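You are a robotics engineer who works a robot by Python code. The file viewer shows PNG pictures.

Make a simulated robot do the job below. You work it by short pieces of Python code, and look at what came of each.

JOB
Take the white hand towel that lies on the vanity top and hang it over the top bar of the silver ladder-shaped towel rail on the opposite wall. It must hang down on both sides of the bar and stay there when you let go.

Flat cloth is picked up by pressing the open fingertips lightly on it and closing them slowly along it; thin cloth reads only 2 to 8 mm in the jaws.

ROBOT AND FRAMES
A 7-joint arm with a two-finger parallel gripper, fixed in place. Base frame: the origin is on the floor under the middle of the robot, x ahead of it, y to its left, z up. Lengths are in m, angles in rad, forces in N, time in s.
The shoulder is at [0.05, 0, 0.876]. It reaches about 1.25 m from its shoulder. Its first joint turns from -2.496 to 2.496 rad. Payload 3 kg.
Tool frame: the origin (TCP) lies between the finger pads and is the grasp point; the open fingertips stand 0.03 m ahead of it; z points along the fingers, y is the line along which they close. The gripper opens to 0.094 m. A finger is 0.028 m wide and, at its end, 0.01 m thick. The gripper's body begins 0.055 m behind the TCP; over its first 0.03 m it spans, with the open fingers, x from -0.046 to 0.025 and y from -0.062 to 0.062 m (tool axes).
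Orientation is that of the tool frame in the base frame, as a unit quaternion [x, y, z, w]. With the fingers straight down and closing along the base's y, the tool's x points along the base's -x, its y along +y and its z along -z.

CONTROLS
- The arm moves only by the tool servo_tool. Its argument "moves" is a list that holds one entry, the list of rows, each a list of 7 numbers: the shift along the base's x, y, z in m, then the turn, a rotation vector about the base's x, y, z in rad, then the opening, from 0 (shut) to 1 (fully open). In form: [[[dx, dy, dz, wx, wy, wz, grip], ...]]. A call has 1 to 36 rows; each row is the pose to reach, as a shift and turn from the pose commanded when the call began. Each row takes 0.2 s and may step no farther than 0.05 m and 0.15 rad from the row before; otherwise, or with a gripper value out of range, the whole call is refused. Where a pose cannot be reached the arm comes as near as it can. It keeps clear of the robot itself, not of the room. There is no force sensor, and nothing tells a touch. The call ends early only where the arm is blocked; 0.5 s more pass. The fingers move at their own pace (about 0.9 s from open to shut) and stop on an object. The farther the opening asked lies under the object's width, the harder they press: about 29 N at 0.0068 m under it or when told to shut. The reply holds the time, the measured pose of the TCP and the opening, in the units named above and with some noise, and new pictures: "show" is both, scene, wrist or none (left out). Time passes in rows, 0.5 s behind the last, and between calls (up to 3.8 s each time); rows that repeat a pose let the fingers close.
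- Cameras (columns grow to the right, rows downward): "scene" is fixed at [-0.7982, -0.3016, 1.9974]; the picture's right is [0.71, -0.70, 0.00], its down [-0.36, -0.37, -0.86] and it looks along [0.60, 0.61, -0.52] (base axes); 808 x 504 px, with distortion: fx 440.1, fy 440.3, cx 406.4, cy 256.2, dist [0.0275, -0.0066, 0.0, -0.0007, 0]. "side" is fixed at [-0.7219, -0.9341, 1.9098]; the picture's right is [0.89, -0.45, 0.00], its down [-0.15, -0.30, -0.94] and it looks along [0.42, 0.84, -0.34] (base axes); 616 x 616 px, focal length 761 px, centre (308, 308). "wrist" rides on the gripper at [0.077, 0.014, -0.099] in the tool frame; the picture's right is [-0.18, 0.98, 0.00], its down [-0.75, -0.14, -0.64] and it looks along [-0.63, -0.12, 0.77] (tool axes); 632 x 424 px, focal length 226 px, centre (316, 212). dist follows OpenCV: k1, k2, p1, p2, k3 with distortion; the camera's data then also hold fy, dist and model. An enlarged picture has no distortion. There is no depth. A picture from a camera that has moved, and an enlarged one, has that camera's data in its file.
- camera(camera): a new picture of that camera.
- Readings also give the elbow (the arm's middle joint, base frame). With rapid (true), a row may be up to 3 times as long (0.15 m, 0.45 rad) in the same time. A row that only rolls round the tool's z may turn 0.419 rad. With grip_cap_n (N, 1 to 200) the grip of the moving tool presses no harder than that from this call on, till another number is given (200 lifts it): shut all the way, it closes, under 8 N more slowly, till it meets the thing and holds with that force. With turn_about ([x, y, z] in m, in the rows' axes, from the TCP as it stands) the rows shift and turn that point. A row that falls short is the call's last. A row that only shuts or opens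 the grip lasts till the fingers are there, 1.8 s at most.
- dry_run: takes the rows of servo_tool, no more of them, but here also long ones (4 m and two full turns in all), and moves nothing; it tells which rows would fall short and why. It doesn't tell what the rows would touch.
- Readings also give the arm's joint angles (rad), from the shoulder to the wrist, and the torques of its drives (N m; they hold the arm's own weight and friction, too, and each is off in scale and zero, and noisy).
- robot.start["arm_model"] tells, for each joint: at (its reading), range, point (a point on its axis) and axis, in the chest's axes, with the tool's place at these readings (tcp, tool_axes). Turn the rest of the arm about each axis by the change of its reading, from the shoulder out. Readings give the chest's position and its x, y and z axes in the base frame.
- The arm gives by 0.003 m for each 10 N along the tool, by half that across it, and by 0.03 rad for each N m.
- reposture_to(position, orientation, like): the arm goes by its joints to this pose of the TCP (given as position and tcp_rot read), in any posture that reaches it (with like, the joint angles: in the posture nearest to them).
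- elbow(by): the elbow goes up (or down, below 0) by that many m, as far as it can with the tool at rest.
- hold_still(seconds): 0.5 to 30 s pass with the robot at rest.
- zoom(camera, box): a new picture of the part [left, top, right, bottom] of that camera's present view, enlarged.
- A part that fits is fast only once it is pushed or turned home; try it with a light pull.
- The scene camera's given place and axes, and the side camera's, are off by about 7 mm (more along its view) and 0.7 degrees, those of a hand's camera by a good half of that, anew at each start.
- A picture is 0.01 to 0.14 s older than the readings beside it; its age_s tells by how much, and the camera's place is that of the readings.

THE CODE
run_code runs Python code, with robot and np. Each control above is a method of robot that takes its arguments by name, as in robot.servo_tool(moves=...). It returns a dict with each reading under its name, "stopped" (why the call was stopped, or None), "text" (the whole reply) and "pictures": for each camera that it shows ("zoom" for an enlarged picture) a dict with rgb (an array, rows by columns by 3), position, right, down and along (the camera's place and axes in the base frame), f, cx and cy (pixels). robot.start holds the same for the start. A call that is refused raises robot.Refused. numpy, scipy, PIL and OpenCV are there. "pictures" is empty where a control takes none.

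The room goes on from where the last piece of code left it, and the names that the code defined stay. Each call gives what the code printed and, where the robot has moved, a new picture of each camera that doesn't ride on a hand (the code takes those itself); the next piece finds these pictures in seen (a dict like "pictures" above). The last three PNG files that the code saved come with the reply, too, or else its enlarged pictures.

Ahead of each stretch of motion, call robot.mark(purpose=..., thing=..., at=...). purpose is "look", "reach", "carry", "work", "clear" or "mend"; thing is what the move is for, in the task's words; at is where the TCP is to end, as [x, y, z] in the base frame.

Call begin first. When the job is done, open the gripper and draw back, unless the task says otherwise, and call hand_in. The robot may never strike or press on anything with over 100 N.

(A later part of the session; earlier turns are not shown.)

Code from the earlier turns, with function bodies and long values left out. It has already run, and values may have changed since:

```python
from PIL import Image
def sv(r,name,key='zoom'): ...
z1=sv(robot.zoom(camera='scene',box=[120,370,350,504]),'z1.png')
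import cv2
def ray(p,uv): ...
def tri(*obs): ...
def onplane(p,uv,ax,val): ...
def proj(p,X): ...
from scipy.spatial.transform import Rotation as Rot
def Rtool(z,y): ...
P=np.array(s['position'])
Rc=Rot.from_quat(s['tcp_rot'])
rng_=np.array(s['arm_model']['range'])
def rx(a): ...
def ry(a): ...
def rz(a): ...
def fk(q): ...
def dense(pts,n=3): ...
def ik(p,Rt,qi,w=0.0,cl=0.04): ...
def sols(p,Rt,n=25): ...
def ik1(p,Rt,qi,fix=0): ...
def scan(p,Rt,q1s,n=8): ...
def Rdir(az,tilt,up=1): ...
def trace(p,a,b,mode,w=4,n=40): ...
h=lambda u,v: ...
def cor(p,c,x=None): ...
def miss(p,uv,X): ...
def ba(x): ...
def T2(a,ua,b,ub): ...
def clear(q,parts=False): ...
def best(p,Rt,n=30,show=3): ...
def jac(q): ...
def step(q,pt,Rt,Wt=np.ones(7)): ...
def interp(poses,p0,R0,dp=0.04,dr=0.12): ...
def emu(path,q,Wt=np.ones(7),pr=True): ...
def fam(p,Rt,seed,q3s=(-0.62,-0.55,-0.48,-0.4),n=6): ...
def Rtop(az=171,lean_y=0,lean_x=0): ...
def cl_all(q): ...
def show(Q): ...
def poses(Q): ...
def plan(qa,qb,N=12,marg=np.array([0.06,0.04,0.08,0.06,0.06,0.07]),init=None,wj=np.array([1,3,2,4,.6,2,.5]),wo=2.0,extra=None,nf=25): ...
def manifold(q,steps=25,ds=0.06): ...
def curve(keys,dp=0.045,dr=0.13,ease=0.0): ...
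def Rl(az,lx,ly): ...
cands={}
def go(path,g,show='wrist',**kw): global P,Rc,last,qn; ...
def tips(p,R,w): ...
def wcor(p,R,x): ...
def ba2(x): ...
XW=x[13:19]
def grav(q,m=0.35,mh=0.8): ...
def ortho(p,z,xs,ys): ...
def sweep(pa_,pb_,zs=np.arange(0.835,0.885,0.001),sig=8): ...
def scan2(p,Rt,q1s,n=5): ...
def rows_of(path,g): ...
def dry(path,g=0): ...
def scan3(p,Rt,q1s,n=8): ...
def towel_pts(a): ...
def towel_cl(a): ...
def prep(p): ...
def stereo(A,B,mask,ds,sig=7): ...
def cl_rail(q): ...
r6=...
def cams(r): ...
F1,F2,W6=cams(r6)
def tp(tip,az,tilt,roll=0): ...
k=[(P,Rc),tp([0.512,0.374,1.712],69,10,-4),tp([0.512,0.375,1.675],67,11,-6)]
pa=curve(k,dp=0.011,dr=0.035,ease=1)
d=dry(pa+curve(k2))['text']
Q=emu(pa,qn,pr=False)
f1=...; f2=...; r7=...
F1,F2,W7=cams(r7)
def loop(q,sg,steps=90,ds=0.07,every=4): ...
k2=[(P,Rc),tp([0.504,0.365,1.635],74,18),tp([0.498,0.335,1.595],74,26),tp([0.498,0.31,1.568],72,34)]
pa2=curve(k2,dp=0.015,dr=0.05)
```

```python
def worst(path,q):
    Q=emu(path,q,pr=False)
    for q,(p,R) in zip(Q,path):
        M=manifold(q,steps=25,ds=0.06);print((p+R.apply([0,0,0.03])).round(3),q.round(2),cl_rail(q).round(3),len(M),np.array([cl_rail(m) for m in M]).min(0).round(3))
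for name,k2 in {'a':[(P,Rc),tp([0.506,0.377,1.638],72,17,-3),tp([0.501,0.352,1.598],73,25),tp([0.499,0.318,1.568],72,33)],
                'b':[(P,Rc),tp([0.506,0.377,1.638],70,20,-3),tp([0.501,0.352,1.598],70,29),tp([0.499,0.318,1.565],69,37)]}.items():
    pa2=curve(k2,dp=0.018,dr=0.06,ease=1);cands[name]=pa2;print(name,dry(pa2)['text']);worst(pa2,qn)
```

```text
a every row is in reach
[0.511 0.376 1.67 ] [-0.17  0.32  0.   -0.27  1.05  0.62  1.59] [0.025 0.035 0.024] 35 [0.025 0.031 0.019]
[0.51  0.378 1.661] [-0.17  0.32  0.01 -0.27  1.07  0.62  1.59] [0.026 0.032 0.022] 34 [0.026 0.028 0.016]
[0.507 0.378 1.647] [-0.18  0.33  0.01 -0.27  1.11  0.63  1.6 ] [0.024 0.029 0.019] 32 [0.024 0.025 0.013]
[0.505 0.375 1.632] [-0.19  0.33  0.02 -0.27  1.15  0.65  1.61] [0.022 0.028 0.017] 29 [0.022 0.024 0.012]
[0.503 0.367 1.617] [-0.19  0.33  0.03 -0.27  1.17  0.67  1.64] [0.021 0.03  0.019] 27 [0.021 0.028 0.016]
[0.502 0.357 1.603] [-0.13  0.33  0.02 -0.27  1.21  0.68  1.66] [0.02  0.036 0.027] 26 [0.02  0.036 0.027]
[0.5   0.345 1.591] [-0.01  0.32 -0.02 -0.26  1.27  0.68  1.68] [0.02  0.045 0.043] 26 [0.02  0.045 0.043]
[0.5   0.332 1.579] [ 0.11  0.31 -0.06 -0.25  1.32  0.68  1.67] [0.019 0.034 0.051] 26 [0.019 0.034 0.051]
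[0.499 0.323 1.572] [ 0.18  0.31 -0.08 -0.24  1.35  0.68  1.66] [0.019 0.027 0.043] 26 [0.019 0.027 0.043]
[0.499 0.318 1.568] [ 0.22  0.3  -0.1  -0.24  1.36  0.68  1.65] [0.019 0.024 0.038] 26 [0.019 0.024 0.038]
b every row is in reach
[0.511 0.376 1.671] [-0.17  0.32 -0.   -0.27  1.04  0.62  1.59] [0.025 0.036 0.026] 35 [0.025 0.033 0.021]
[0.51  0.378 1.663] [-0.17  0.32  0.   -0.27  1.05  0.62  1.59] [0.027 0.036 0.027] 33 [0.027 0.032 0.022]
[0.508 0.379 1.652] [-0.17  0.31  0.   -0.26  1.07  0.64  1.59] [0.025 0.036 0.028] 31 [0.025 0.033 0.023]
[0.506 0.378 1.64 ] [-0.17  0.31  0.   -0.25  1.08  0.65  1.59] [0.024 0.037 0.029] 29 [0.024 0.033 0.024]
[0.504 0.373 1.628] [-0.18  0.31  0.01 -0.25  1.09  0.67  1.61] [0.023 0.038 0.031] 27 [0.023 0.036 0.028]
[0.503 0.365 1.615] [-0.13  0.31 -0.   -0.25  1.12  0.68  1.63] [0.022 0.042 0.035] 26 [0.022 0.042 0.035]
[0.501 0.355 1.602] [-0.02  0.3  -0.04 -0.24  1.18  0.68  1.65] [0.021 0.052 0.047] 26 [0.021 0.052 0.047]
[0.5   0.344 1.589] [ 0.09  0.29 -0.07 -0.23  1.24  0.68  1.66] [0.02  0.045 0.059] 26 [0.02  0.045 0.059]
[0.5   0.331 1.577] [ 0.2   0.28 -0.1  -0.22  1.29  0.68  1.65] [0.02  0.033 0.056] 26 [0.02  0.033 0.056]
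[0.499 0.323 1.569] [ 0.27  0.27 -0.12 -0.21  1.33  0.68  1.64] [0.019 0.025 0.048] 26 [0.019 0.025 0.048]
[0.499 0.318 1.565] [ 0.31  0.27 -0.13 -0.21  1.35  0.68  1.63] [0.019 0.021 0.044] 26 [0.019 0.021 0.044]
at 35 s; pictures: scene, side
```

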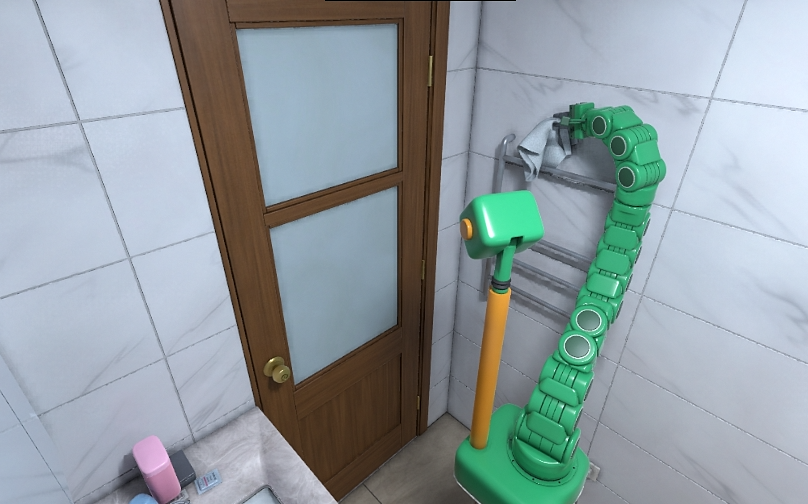

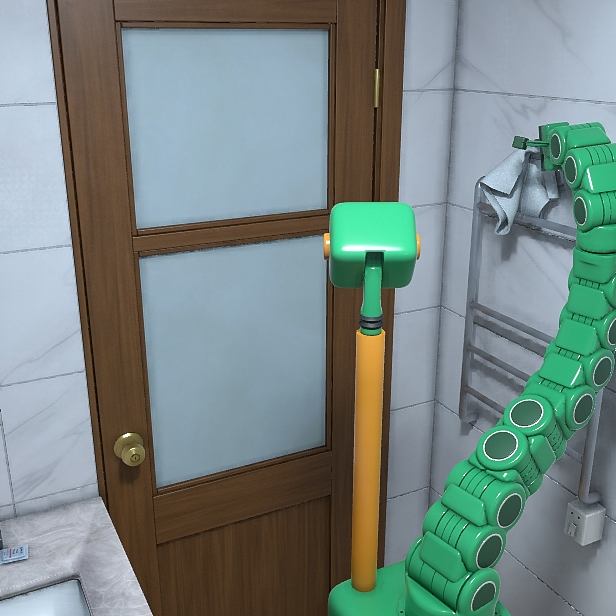

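```python
k2=[(P,Rc),tp([0.506,0.377,1.638],70,20,-3),tp([0.501,0.352,1.598],70,29),tp([0.499,0.32,1.568],69,36)]
pa2=curve(k2,dp=0.012,dr=0.04,ease=1);d=dry(pa2)['text'];print(len(pa2),d)
if d.startswith('every'):
    robot.mark(purpose='carry',thing='white hand towel',at=[float(v) for v in pa2[-1][0]])
    r8=go(pa2,0);print(cl_rail(qn))
    f1=sv(robot.zoom(camera='scene',box=[490,110,640,230]),'f1.png')
    f2=sv(robot.zoom(camera='side',box=[460,140,610,300]),'f2.png')
```

```text
14 every row is in reach
time_s: 38.0
position: [0.4919, 0.298, 1.5862]
tcp_rot: [0.162, 0.876, 0.446, 0.083]
grip_width: 0.0153
joint angles: [0.435, 0.253, -0.171, -0.192, 1.41, 0.651, 1.593]
joint torques: [0.8, -11.97, 7.0, -0.88, 0.01, -1.32, -0.03]
elbow: [0.3775, -0.0219, 1.5]
joints allow a turn about the tool's z of: [1.745, -4.538]
chest position: [0.0008, 0.0001, 0.9611]
chest axes: [[1.0, 0.0, -0.0001], [0.0, 1.0, 0.0], [0.0001, 0.0, 1.0]]
stopped None
clear [ 0.096  0.297  0.379 -0.037  0.719  0.448]
[0.01708437 0.02629983 0.04580144]
at 39 s; pictures: scene, side, w.png, f1.png, f2.png
```

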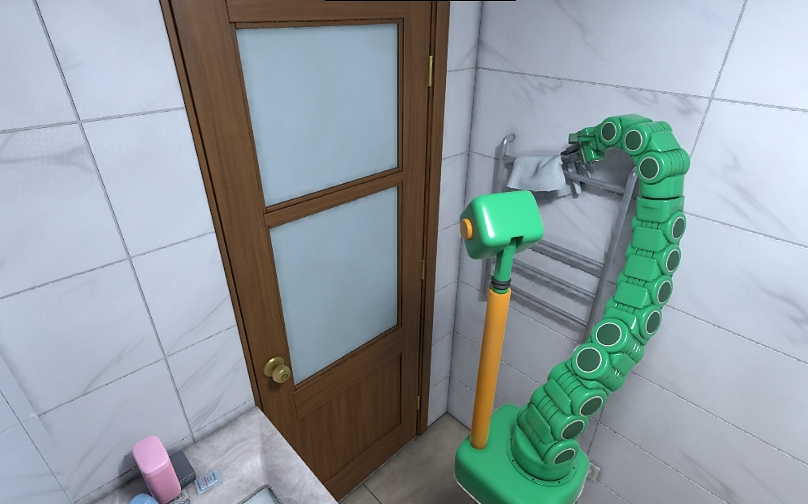

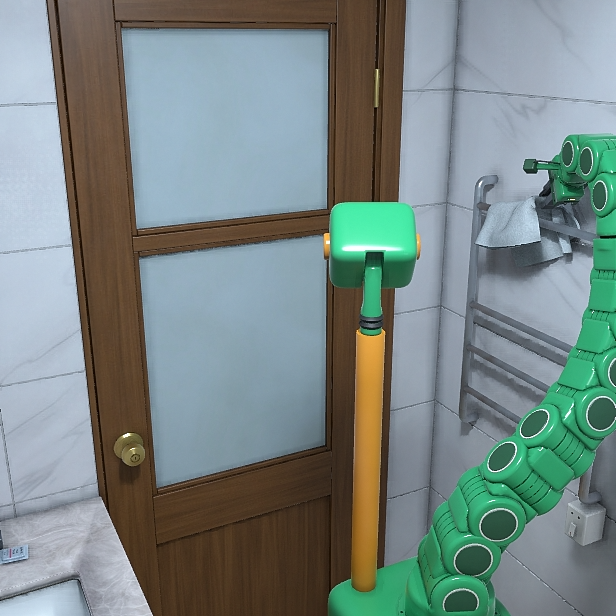

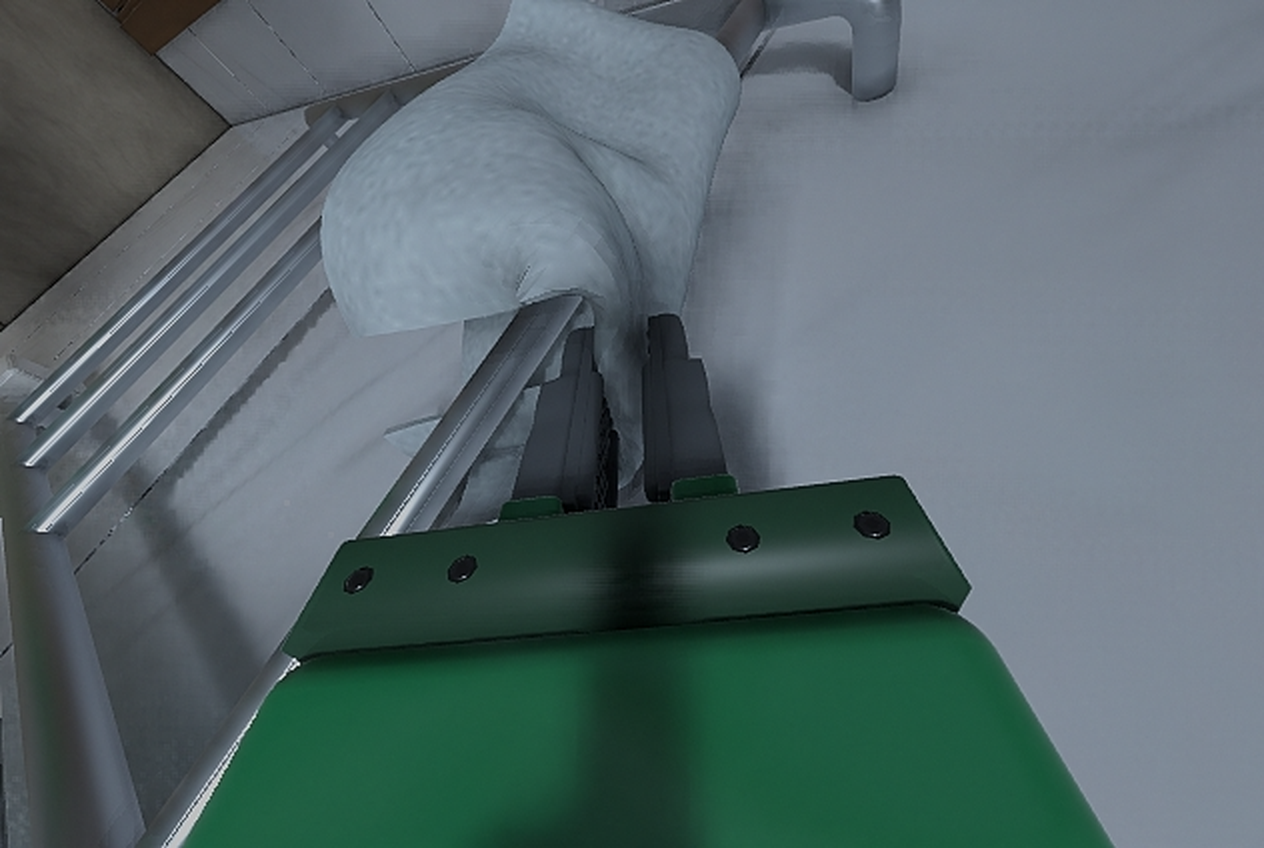

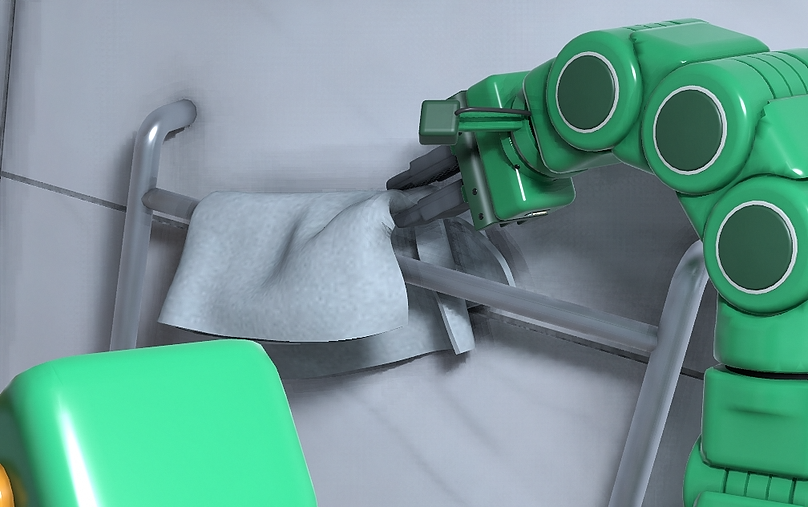

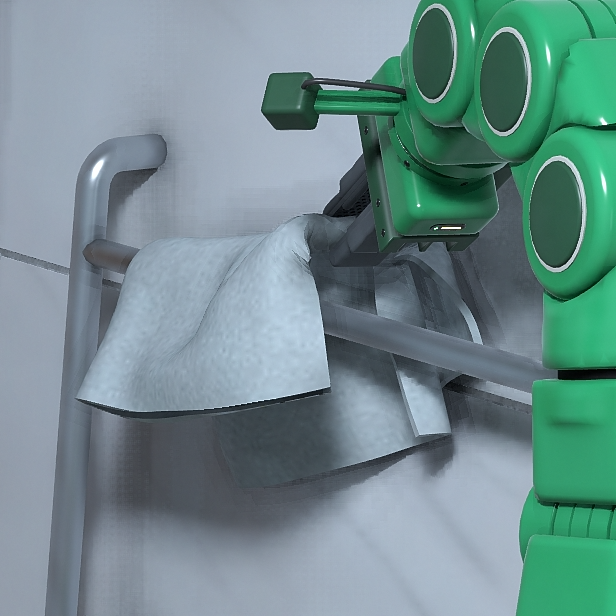

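```python
F1,F2,W8=cams(r8)
print('front far corner',tri((F1,(158,322)),(F2,(77,399))))
print('front near corner',tri((F1,(408,326)),(F2,(330,388))),tri((F1,(408,326)),(F2,(330,388)),(W8,h(357,336))))
print('back near corner',tri((F1,(474,350)),(F2,(452,433))),tri((F1,(457,355)),(F2,(416,437))))
print('back flap',tri((F1,(516,285)),(F2,(482,345))))
print('back edge',[onplane(F2,uv,0,0.535) for uv in [(240,488),(330,470),(416,445)]],[onplane(F1,uv,0,0.535) for uv in [(300,378),(380,366)]])
print('top far end',tri((F1,(212,193)),(F2,(152,241))))
g3=sv(robot.zoom(camera='side',box=[470,170,595,285]),'g3.png')
Image.fromarray(np.clip(255*(g3['rgb']/255.)**0.7,0,255).astype(np.uint8)).save('g3.png')
```

```text
tip [0.501 0.321 1.569]
front far corner (array([0.4473, 0.4828, 1.4412]), [0.0002, 0.0002])
front near corner (array([0.4595, 0.2779, 1.4941]), [0.0003, 0.0003]) (array([0.4631, 0.2813, 1.4926]), [0.0016, 0.0004, 0.0013])
back near corner (array([0.5351, 0.2565, 1.4621]), [0.0012, 0.0012]) (array([0.5094, 0.258 , 1.4636]), [0.0001, 0.0001])
back flap (array([0.5264, 0.2333, 1.5214]), [0.0004, 0.0004])
back edge [array([0.535 , 0.4243, 1.3866]), array([0.535 , 0.3484, 1.4177]), array([0.535 , 0.282 , 1.4498])] [array([0.535 , 0.3955, 1.3937]), array([0.535 , 0.3288, 1.4252])]
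top far end (array([0.4949, 0.4792, 1.539 ]), [0.0007, 0.0007])
at 39 s; pictures: g3.png
```

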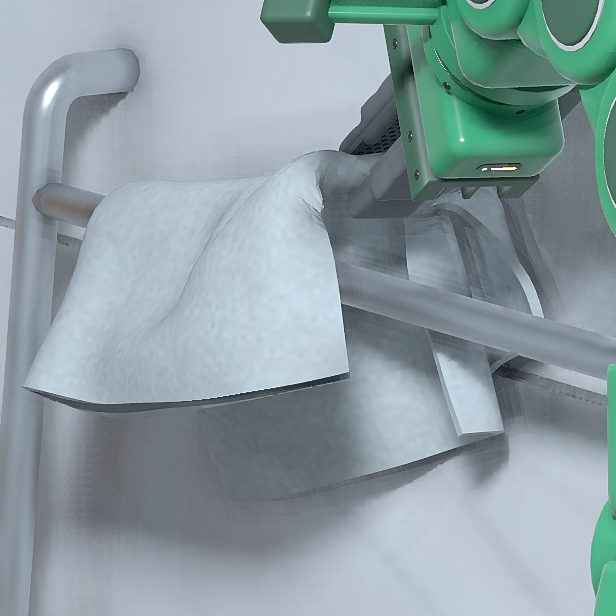

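```python
a0=tp([0.494,0.319,1.567],69,36)
pre=[(P+(a0[0]-P)*t,Rc) for t in (0.4,0.8,1,1,1)];gpre=[0,0.25,0.4,0.52,0.58]
kr=[a0,tp([0.476,0.272,1.585],67,35),tp([0.44,0.24,1.62],62,32),tp([0.385,0.225,1.65],55,29)]
par=curve(kr,dp=0.018,dr=0.05,ease=1);gr_=np.clip(np.linspace(0.3,1.25,len(par)),0.58,1)
print(len(par),gr_.round(2),dry(pre+par,np.r_[gpre,gr_])['text']);worst(par,qn)
for (p,R),g in zip(pre+par,np.r_[gpre,gr_]):
    A=p+R.apply([[sx,-(g*0.047+t),z] for sx in(-.014,0,.014) for t,z in[(0.01,0.03),(0.016,0.0),(0.02,-0.05)]])
    print(round((np.hypot(A[:,0]-0.501,A[:,2]-1.518)-0.01).min(),3),end=' ')
```

```text
13 [0.58 0.58 0.58 0.58 0.62 0.7  0.77 0.85 0.93 1.   1.   1.   1.  ] every row is in reach
[0.492 0.314 1.568] [ 0.44  0.26 -0.17 -0.21  1.43  0.66  1.63] [0.026 0.024 0.043] 28 [0.026 0.024 0.043]
[0.489 0.303 1.572] [ 0.44  0.26 -0.16 -0.21  1.45  0.66  1.64] [0.03  0.028 0.038] 28 [0.03  0.028 0.038]
[0.484 0.289 1.577] [ 0.44  0.26 -0.14 -0.22  1.47  0.67  1.66] [0.036 0.034 0.035] 27 [0.036 0.034 0.035]
[0.478 0.275 1.583] [ 0.44  0.26 -0.12 -0.22  1.49  0.67  1.68] [0.043 0.042 0.034] 26 [0.043 0.042 0.034]
[0.47  0.263 1.591] [ 0.44  0.26 -0.11 -0.22  1.5   0.68  1.7 ] [0.052 0.052 0.038] 26 [0.052 0.052 0.038]
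[0.461 0.254 1.601] [ 0.45  0.26 -0.09 -0.22  1.52  0.68  1.72] [0.063 0.064 0.042] 26 [0.063 0.064 0.042]
[0.451 0.246 1.611] [ 0.45  0.25 -0.08 -0.23  1.53  0.68  1.75] [0.075 0.078 0.053] 26 [0.075 0.078 0.053]
[0.44 0.24 1.62] [ 0.46  0.25 -0.07 -0.23  1.54  0.68  1.78] [0.088 0.092 0.067] 26 [0.088 0.092 0.067]
[0.427 0.235 1.629] [ 0.47  0.24 -0.06 -0.23  1.55  0.68  1.81] [0.103 0.106 0.084] 26 [0.103 0.106 0.084]
[0.414 0.231 1.636] [ 0.48  0.23 -0.05 -0.24  1.56  0.68  1.85] [0.119 0.12  0.101] 26 [0.119 0.12  0.101]
[0.4   0.228 1.643] [ 0.49  0.23 -0.04 -0.24  1.57  0.68  1.89] [0.133 0.135 0.119] 26 [0.133 0.135 0.119]
[0.39  0.226 1.648] [ 0.5   0.22 -0.04 -0.24  1.58  0.68  1.92] [0.143 0.145 0.132] 26 [0.143 0.145 0.132]
[0.385 0.225 1.65 ] [ 0.51  0.22 -0.03 -0.24  1.59  0.68  1.93] [0.148 0.15  0.138] 26 [0.148 0.15  0.138]
0.032 0.022 0.016 0.011 0.009 0.011 0.014 0.021 0.029 0.039 0.05 0.062 0.076 0.089 0.104 0.119 0.13 0.136
at 39 s; pictures: scene, side
```

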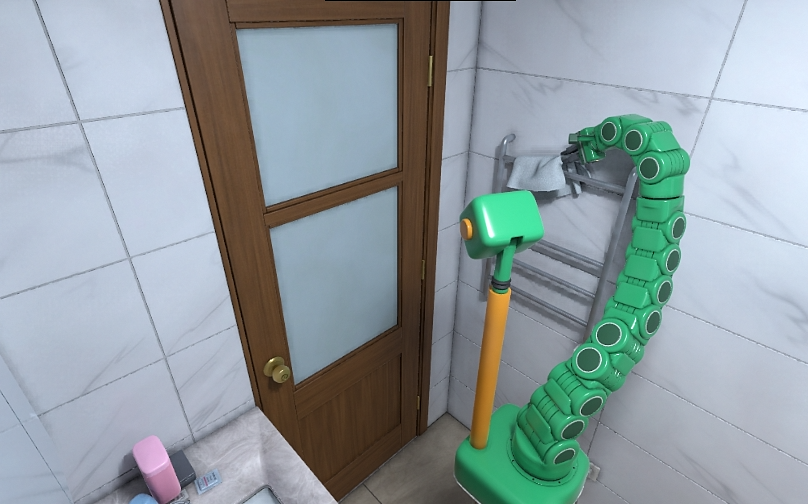

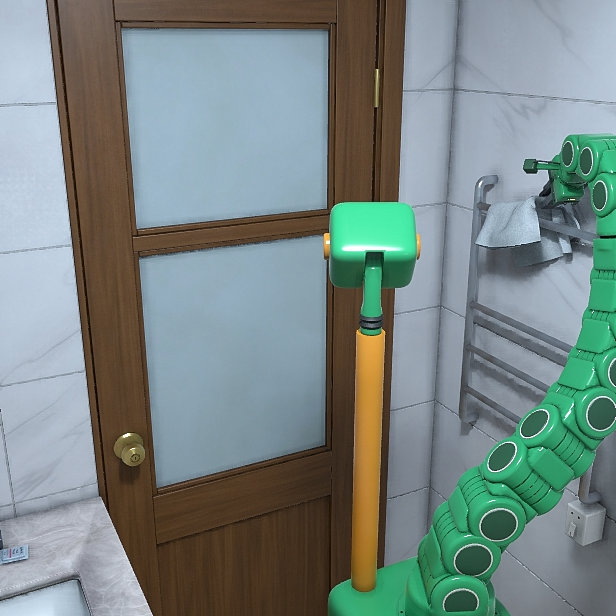

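```python
robot.mark(purpose='clear',thing='white hand towel',at=[float(v) for v in a0[0]])
r9=go(pre,gpre)
f1=sv(robot.zoom(camera='scene',box=[490,110,640,230]),'f1.png')
f2=sv(robot.zoom(camera='side',box=[460,140,610,300]),'f2.png')
```

```text
time_s: 40.0
position: [0.4851, 0.2987, 1.5851]
tcp_rot: [0.163, 0.877, 0.444, 0.083]
grip_width: 0.0544
joint angles: [0.55, 0.237, -0.202, -0.185, 1.487, 0.632, 1.581]
joint torques: [0.89, -10.01, 7.47, -0.24, -0.05, -1.21, 0.02]
elbow: [0.3608, -0.03, 1.5091]
joints allow a turn about the tool's z of: [1.745, -4.538]
chest position: [0.0008, 0.0001, 0.9611]
chest axes: [[1.0, 0.0, -0.0001], [0.0, 1.0, 0.0], [0.0001, 0.0, 1.0]]
stopped None
clear [ 0.096  0.287  0.377 -0.028  0.719  0.448]
at 41 s; pictures: scene, side, w.png, f1.png, f2.png
```

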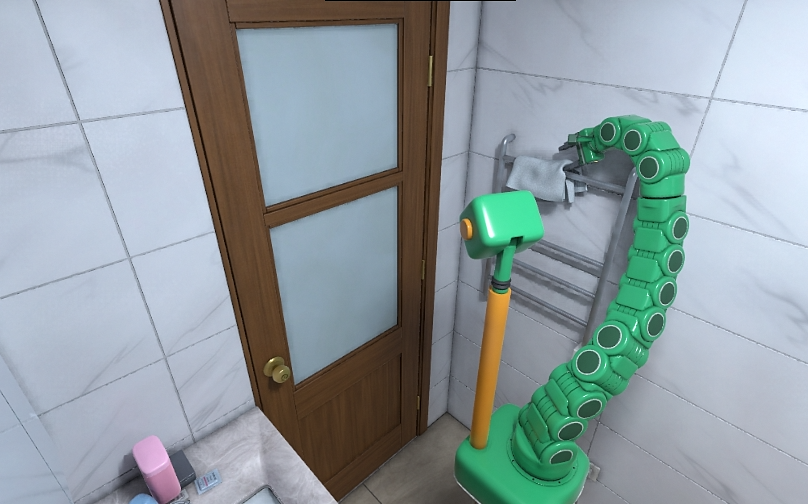

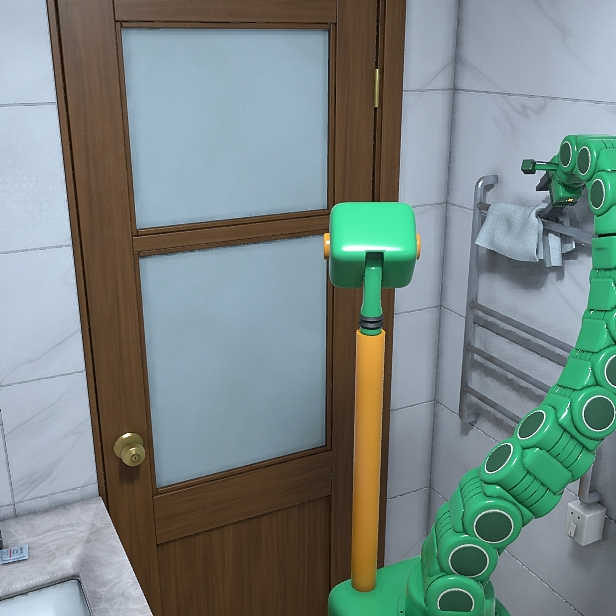

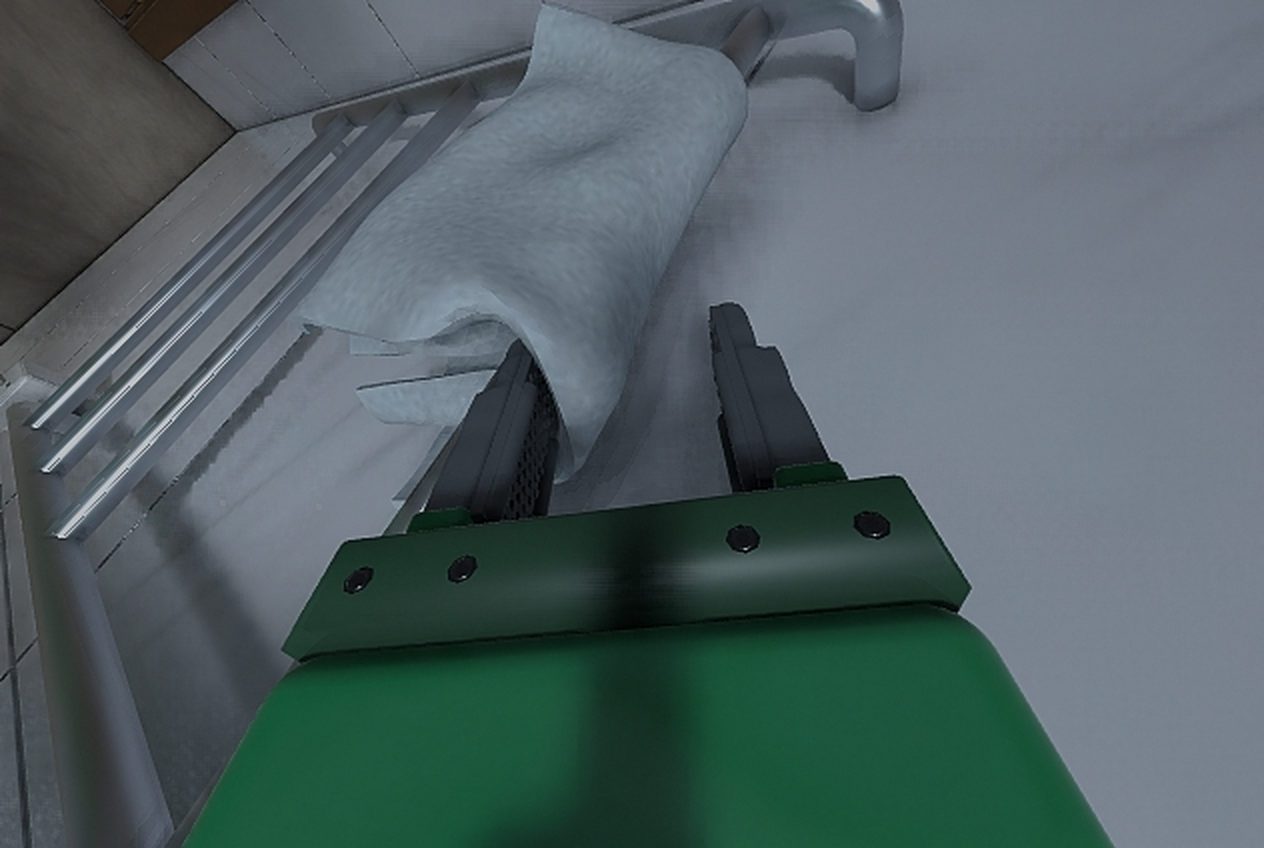

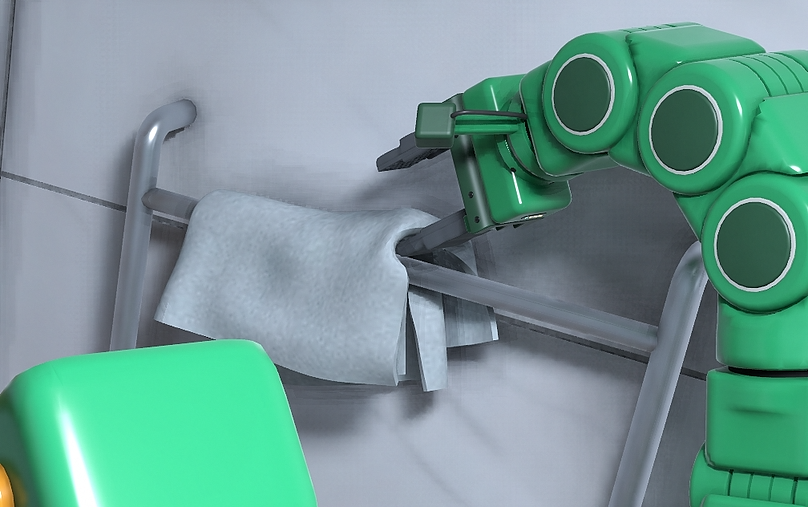

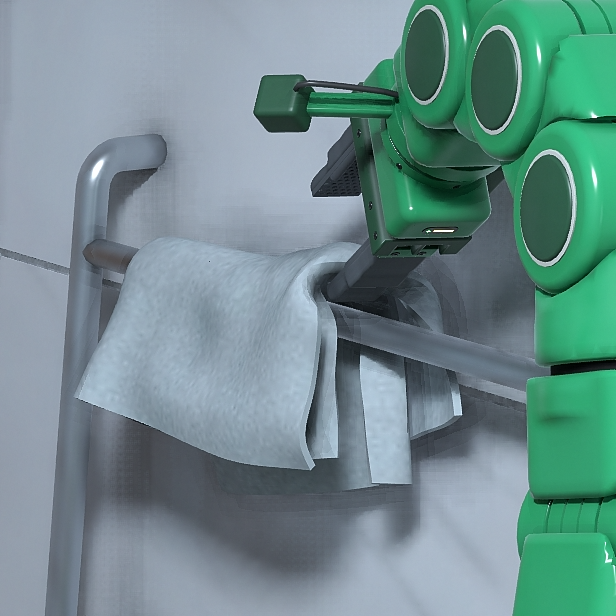

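```python
kr=[(P,Rc),tp([0.478,0.27,1.581],67,35),tp([0.44,0.238,1.617],62,32),tp([0.385,0.225,1.65],55,29)]
par=curve(kr,dp=0.015,dr=0.05,ease=1);gr_=np.clip(np.linspace(0.2,1.25,len(par)),0.58,1)
d=dry(par,gr_)['text'];print(len(par),d)
if d.startswith('every'):
    robot.mark(purpose='clear',thing='white hand towel',at=[float(v) for v in par[-1][0]])
    r10=go(par,gr_)
    f1=sv(robot.zoom(camera='scene',box=[490,110,640,230]),'f1.png')
    f2=sv(robot.zoom(camera='side',box=[460,140,610,300]),'f2.png')
```

```text
15 every row is in reach
time_s: 45.5
position: [0.3708, 0.2034, 1.6647]
tcp_rot: [0.26, 0.823, 0.482, 0.152]
grip_width: 0.0936
joint angles: [0.96, 0.183, -0.11, -0.213, 1.871, 0.607, 1.824]
joint torques: [1.15, -5.98, 5.07, 1.13, -0.51, -0.88, 0.04]
elbow: [0.2222, -0.1197, 1.5624]
joints allow a turn about the tool's z of: [1.396, -4.887]
chest position: [0.0007, 0.0001, 0.9611]
chest axes: [[1.0, -0.0001, 0.0], [0.0001, 1.0, 0.0], [0.0, 0.0, 1.0]]
stopped None
clear [0.096 0.207 0.478 0.11  0.719 0.448]
at 46 s; pictures: scene, side, w.png, f1.png, f2.png
```

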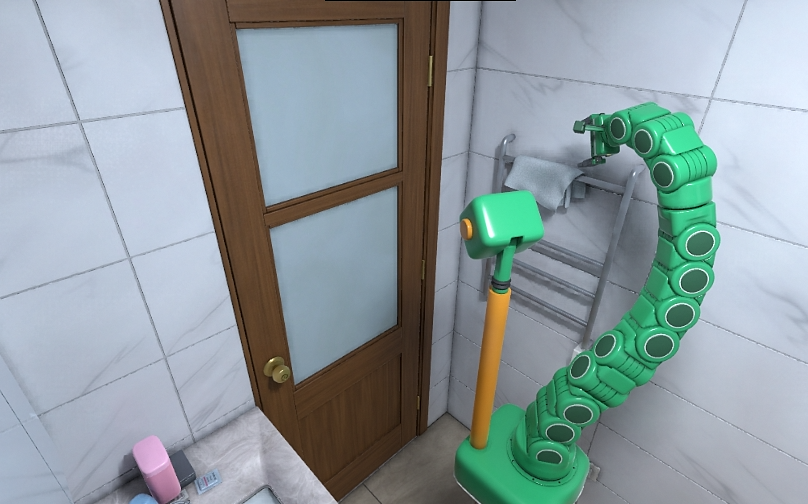

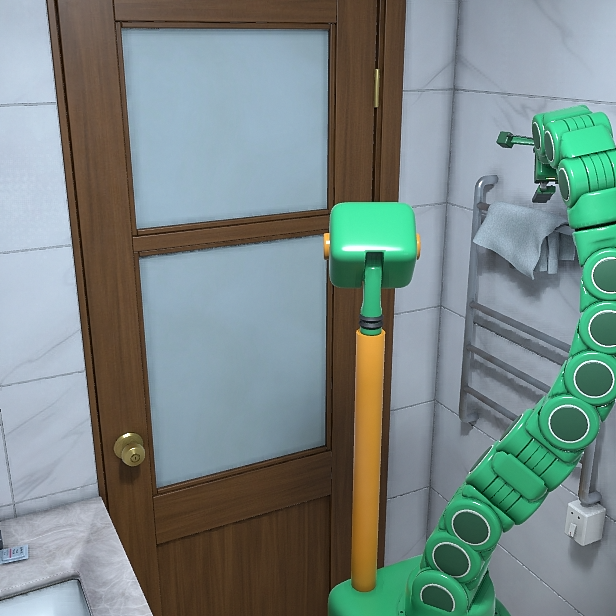

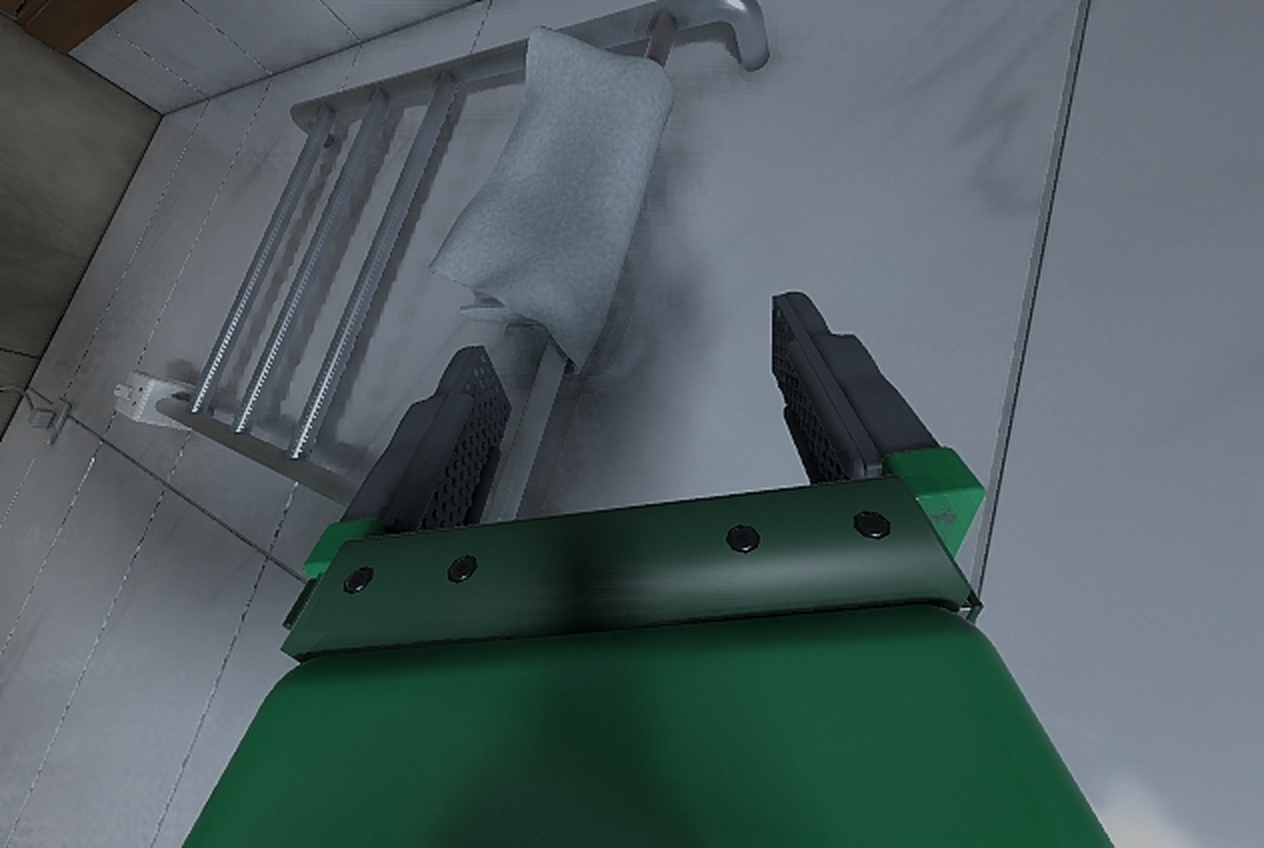

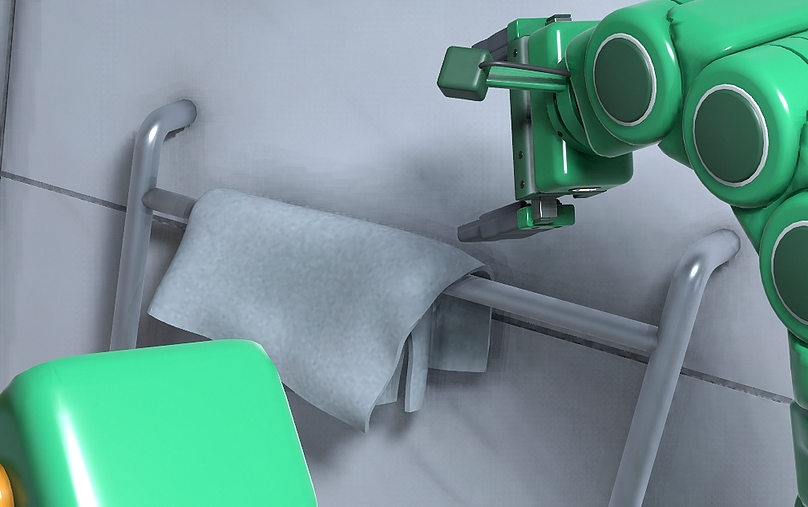

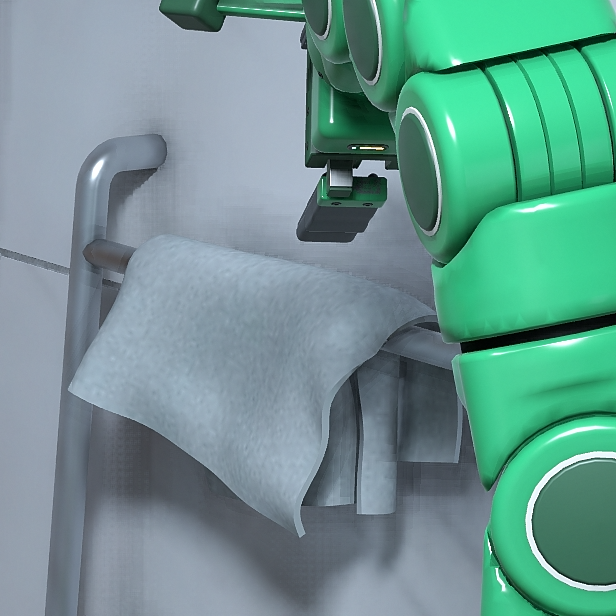

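```python
F1,F2,W10=cams(r10)
print('front corners',tri((F1,(148,311)),(F2,(69,388))),tri((F1,(366,433)),(F2,(301,537))))
print('back corners',tri((F1,(486,372)),(F2,(459,463))),tri((F1,(420,410)),(F2,(395,513))),onplane(F2,(250,507),0,0.53))
robot.hold_still(seconds=8)
n1=sv(robot.zoom(camera='scene',box=[490,110,640,230]),'n1.png')
n2=sv(robot.zoom(camera='side',box=[460,140,610,300]),'n2.png')
for a,b,(x0,y0,x1,y1) in((f1,n1,(150,220,400,340)),(f2,n2,(60,260,400,545))):
    A,B=[i['rgb'][y0:y1,x0:x1].astype(np.float32).mean(2) for i in(a,b)];print(cv2.phaseCorrelate(A,B),np.abs(A-B).mean())
v=robot.zoom(camera='scene',box=[120,370,350,504])['pictures']['zoom']
Image.fromarray(np.r_[z1['rgb'],v['rgb']]).save('v.png')
```

```text
tip [0.386 0.225 1.65 ]
front corners (array([0.452 , 0.4967, 1.445 ]), [0.0002, 0.0002]) (array([0.4675, 0.2972, 1.3986]), [0.0002, 0.0002])
back corners (array([0.5269, 0.2405, 1.4502]), [0.0001, 0.0001]) (array([0.5247, 0.2835, 1.4072]), [0.0022, 0.0022]) [0.53   0.4084 1.3789]
((-0.012659327715837776, 0.018170428529082017), 0.9982786681493123) 0.8650445
((-0.031834290641569396, 0.021674363590761914), 1.0108501972239694) 0.89464396
at 54 s; pictures: scene, side, n1.png, n2.png, v.png
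```

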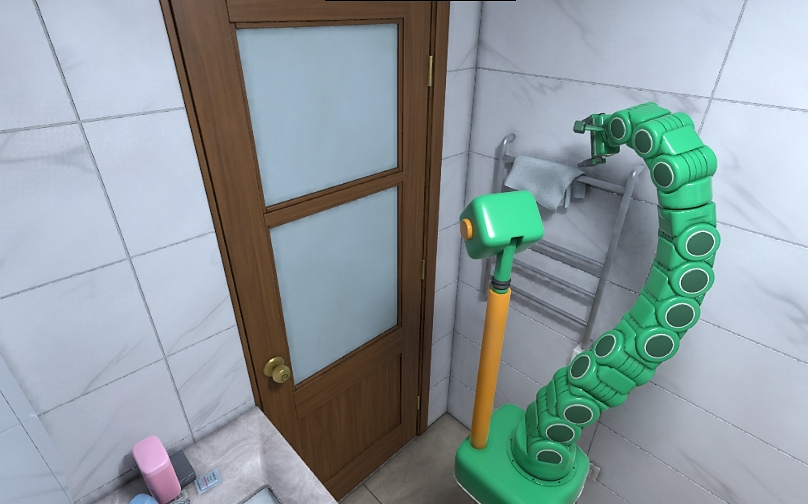

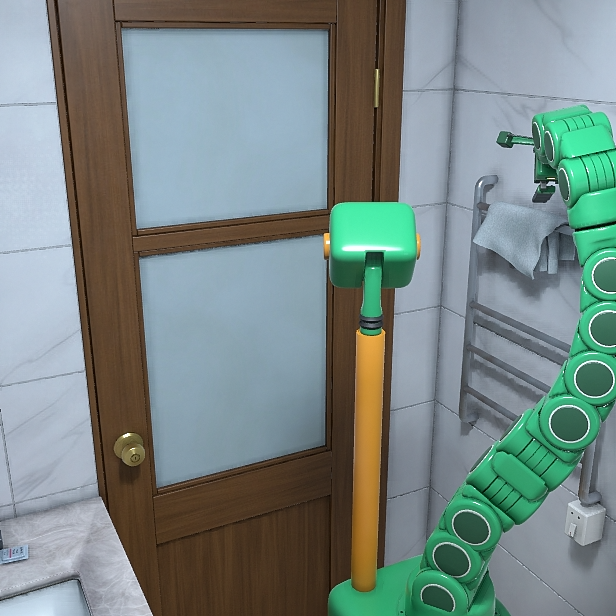

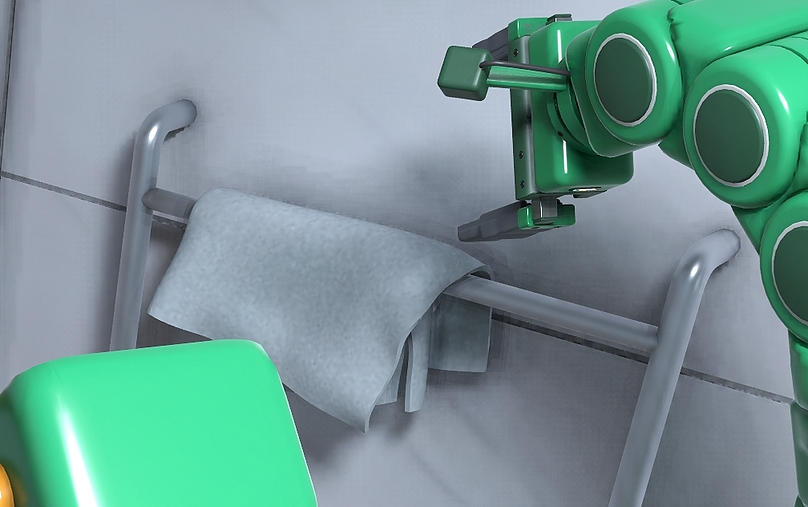

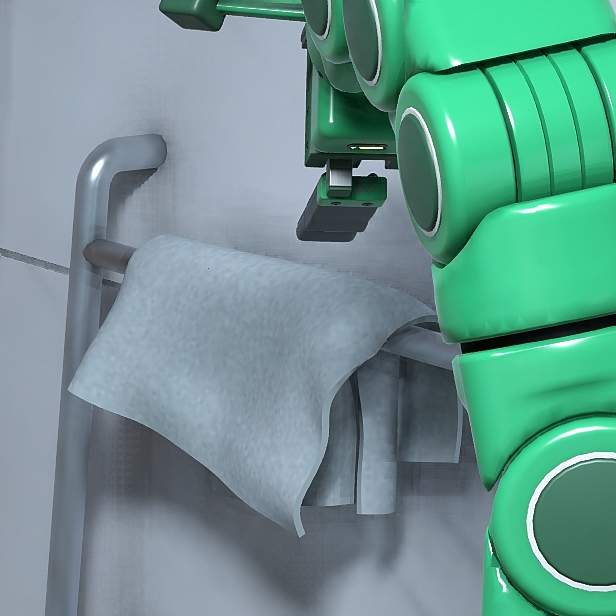

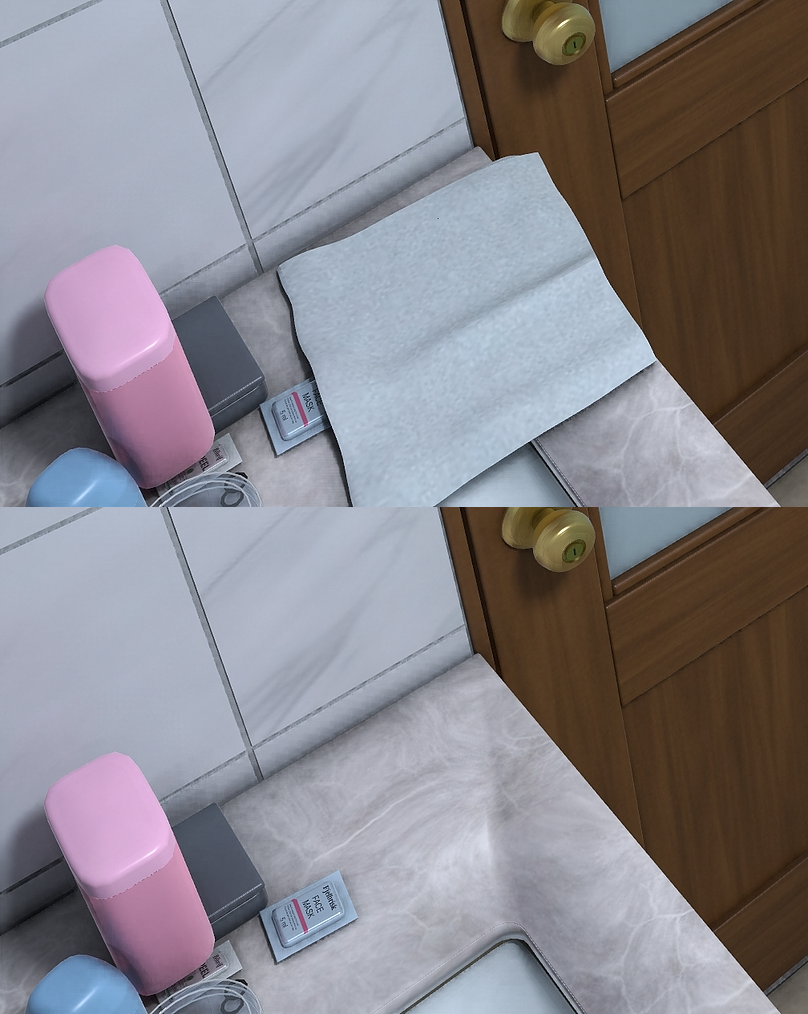

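Request:
hand_in()

```text
Handed in.
```

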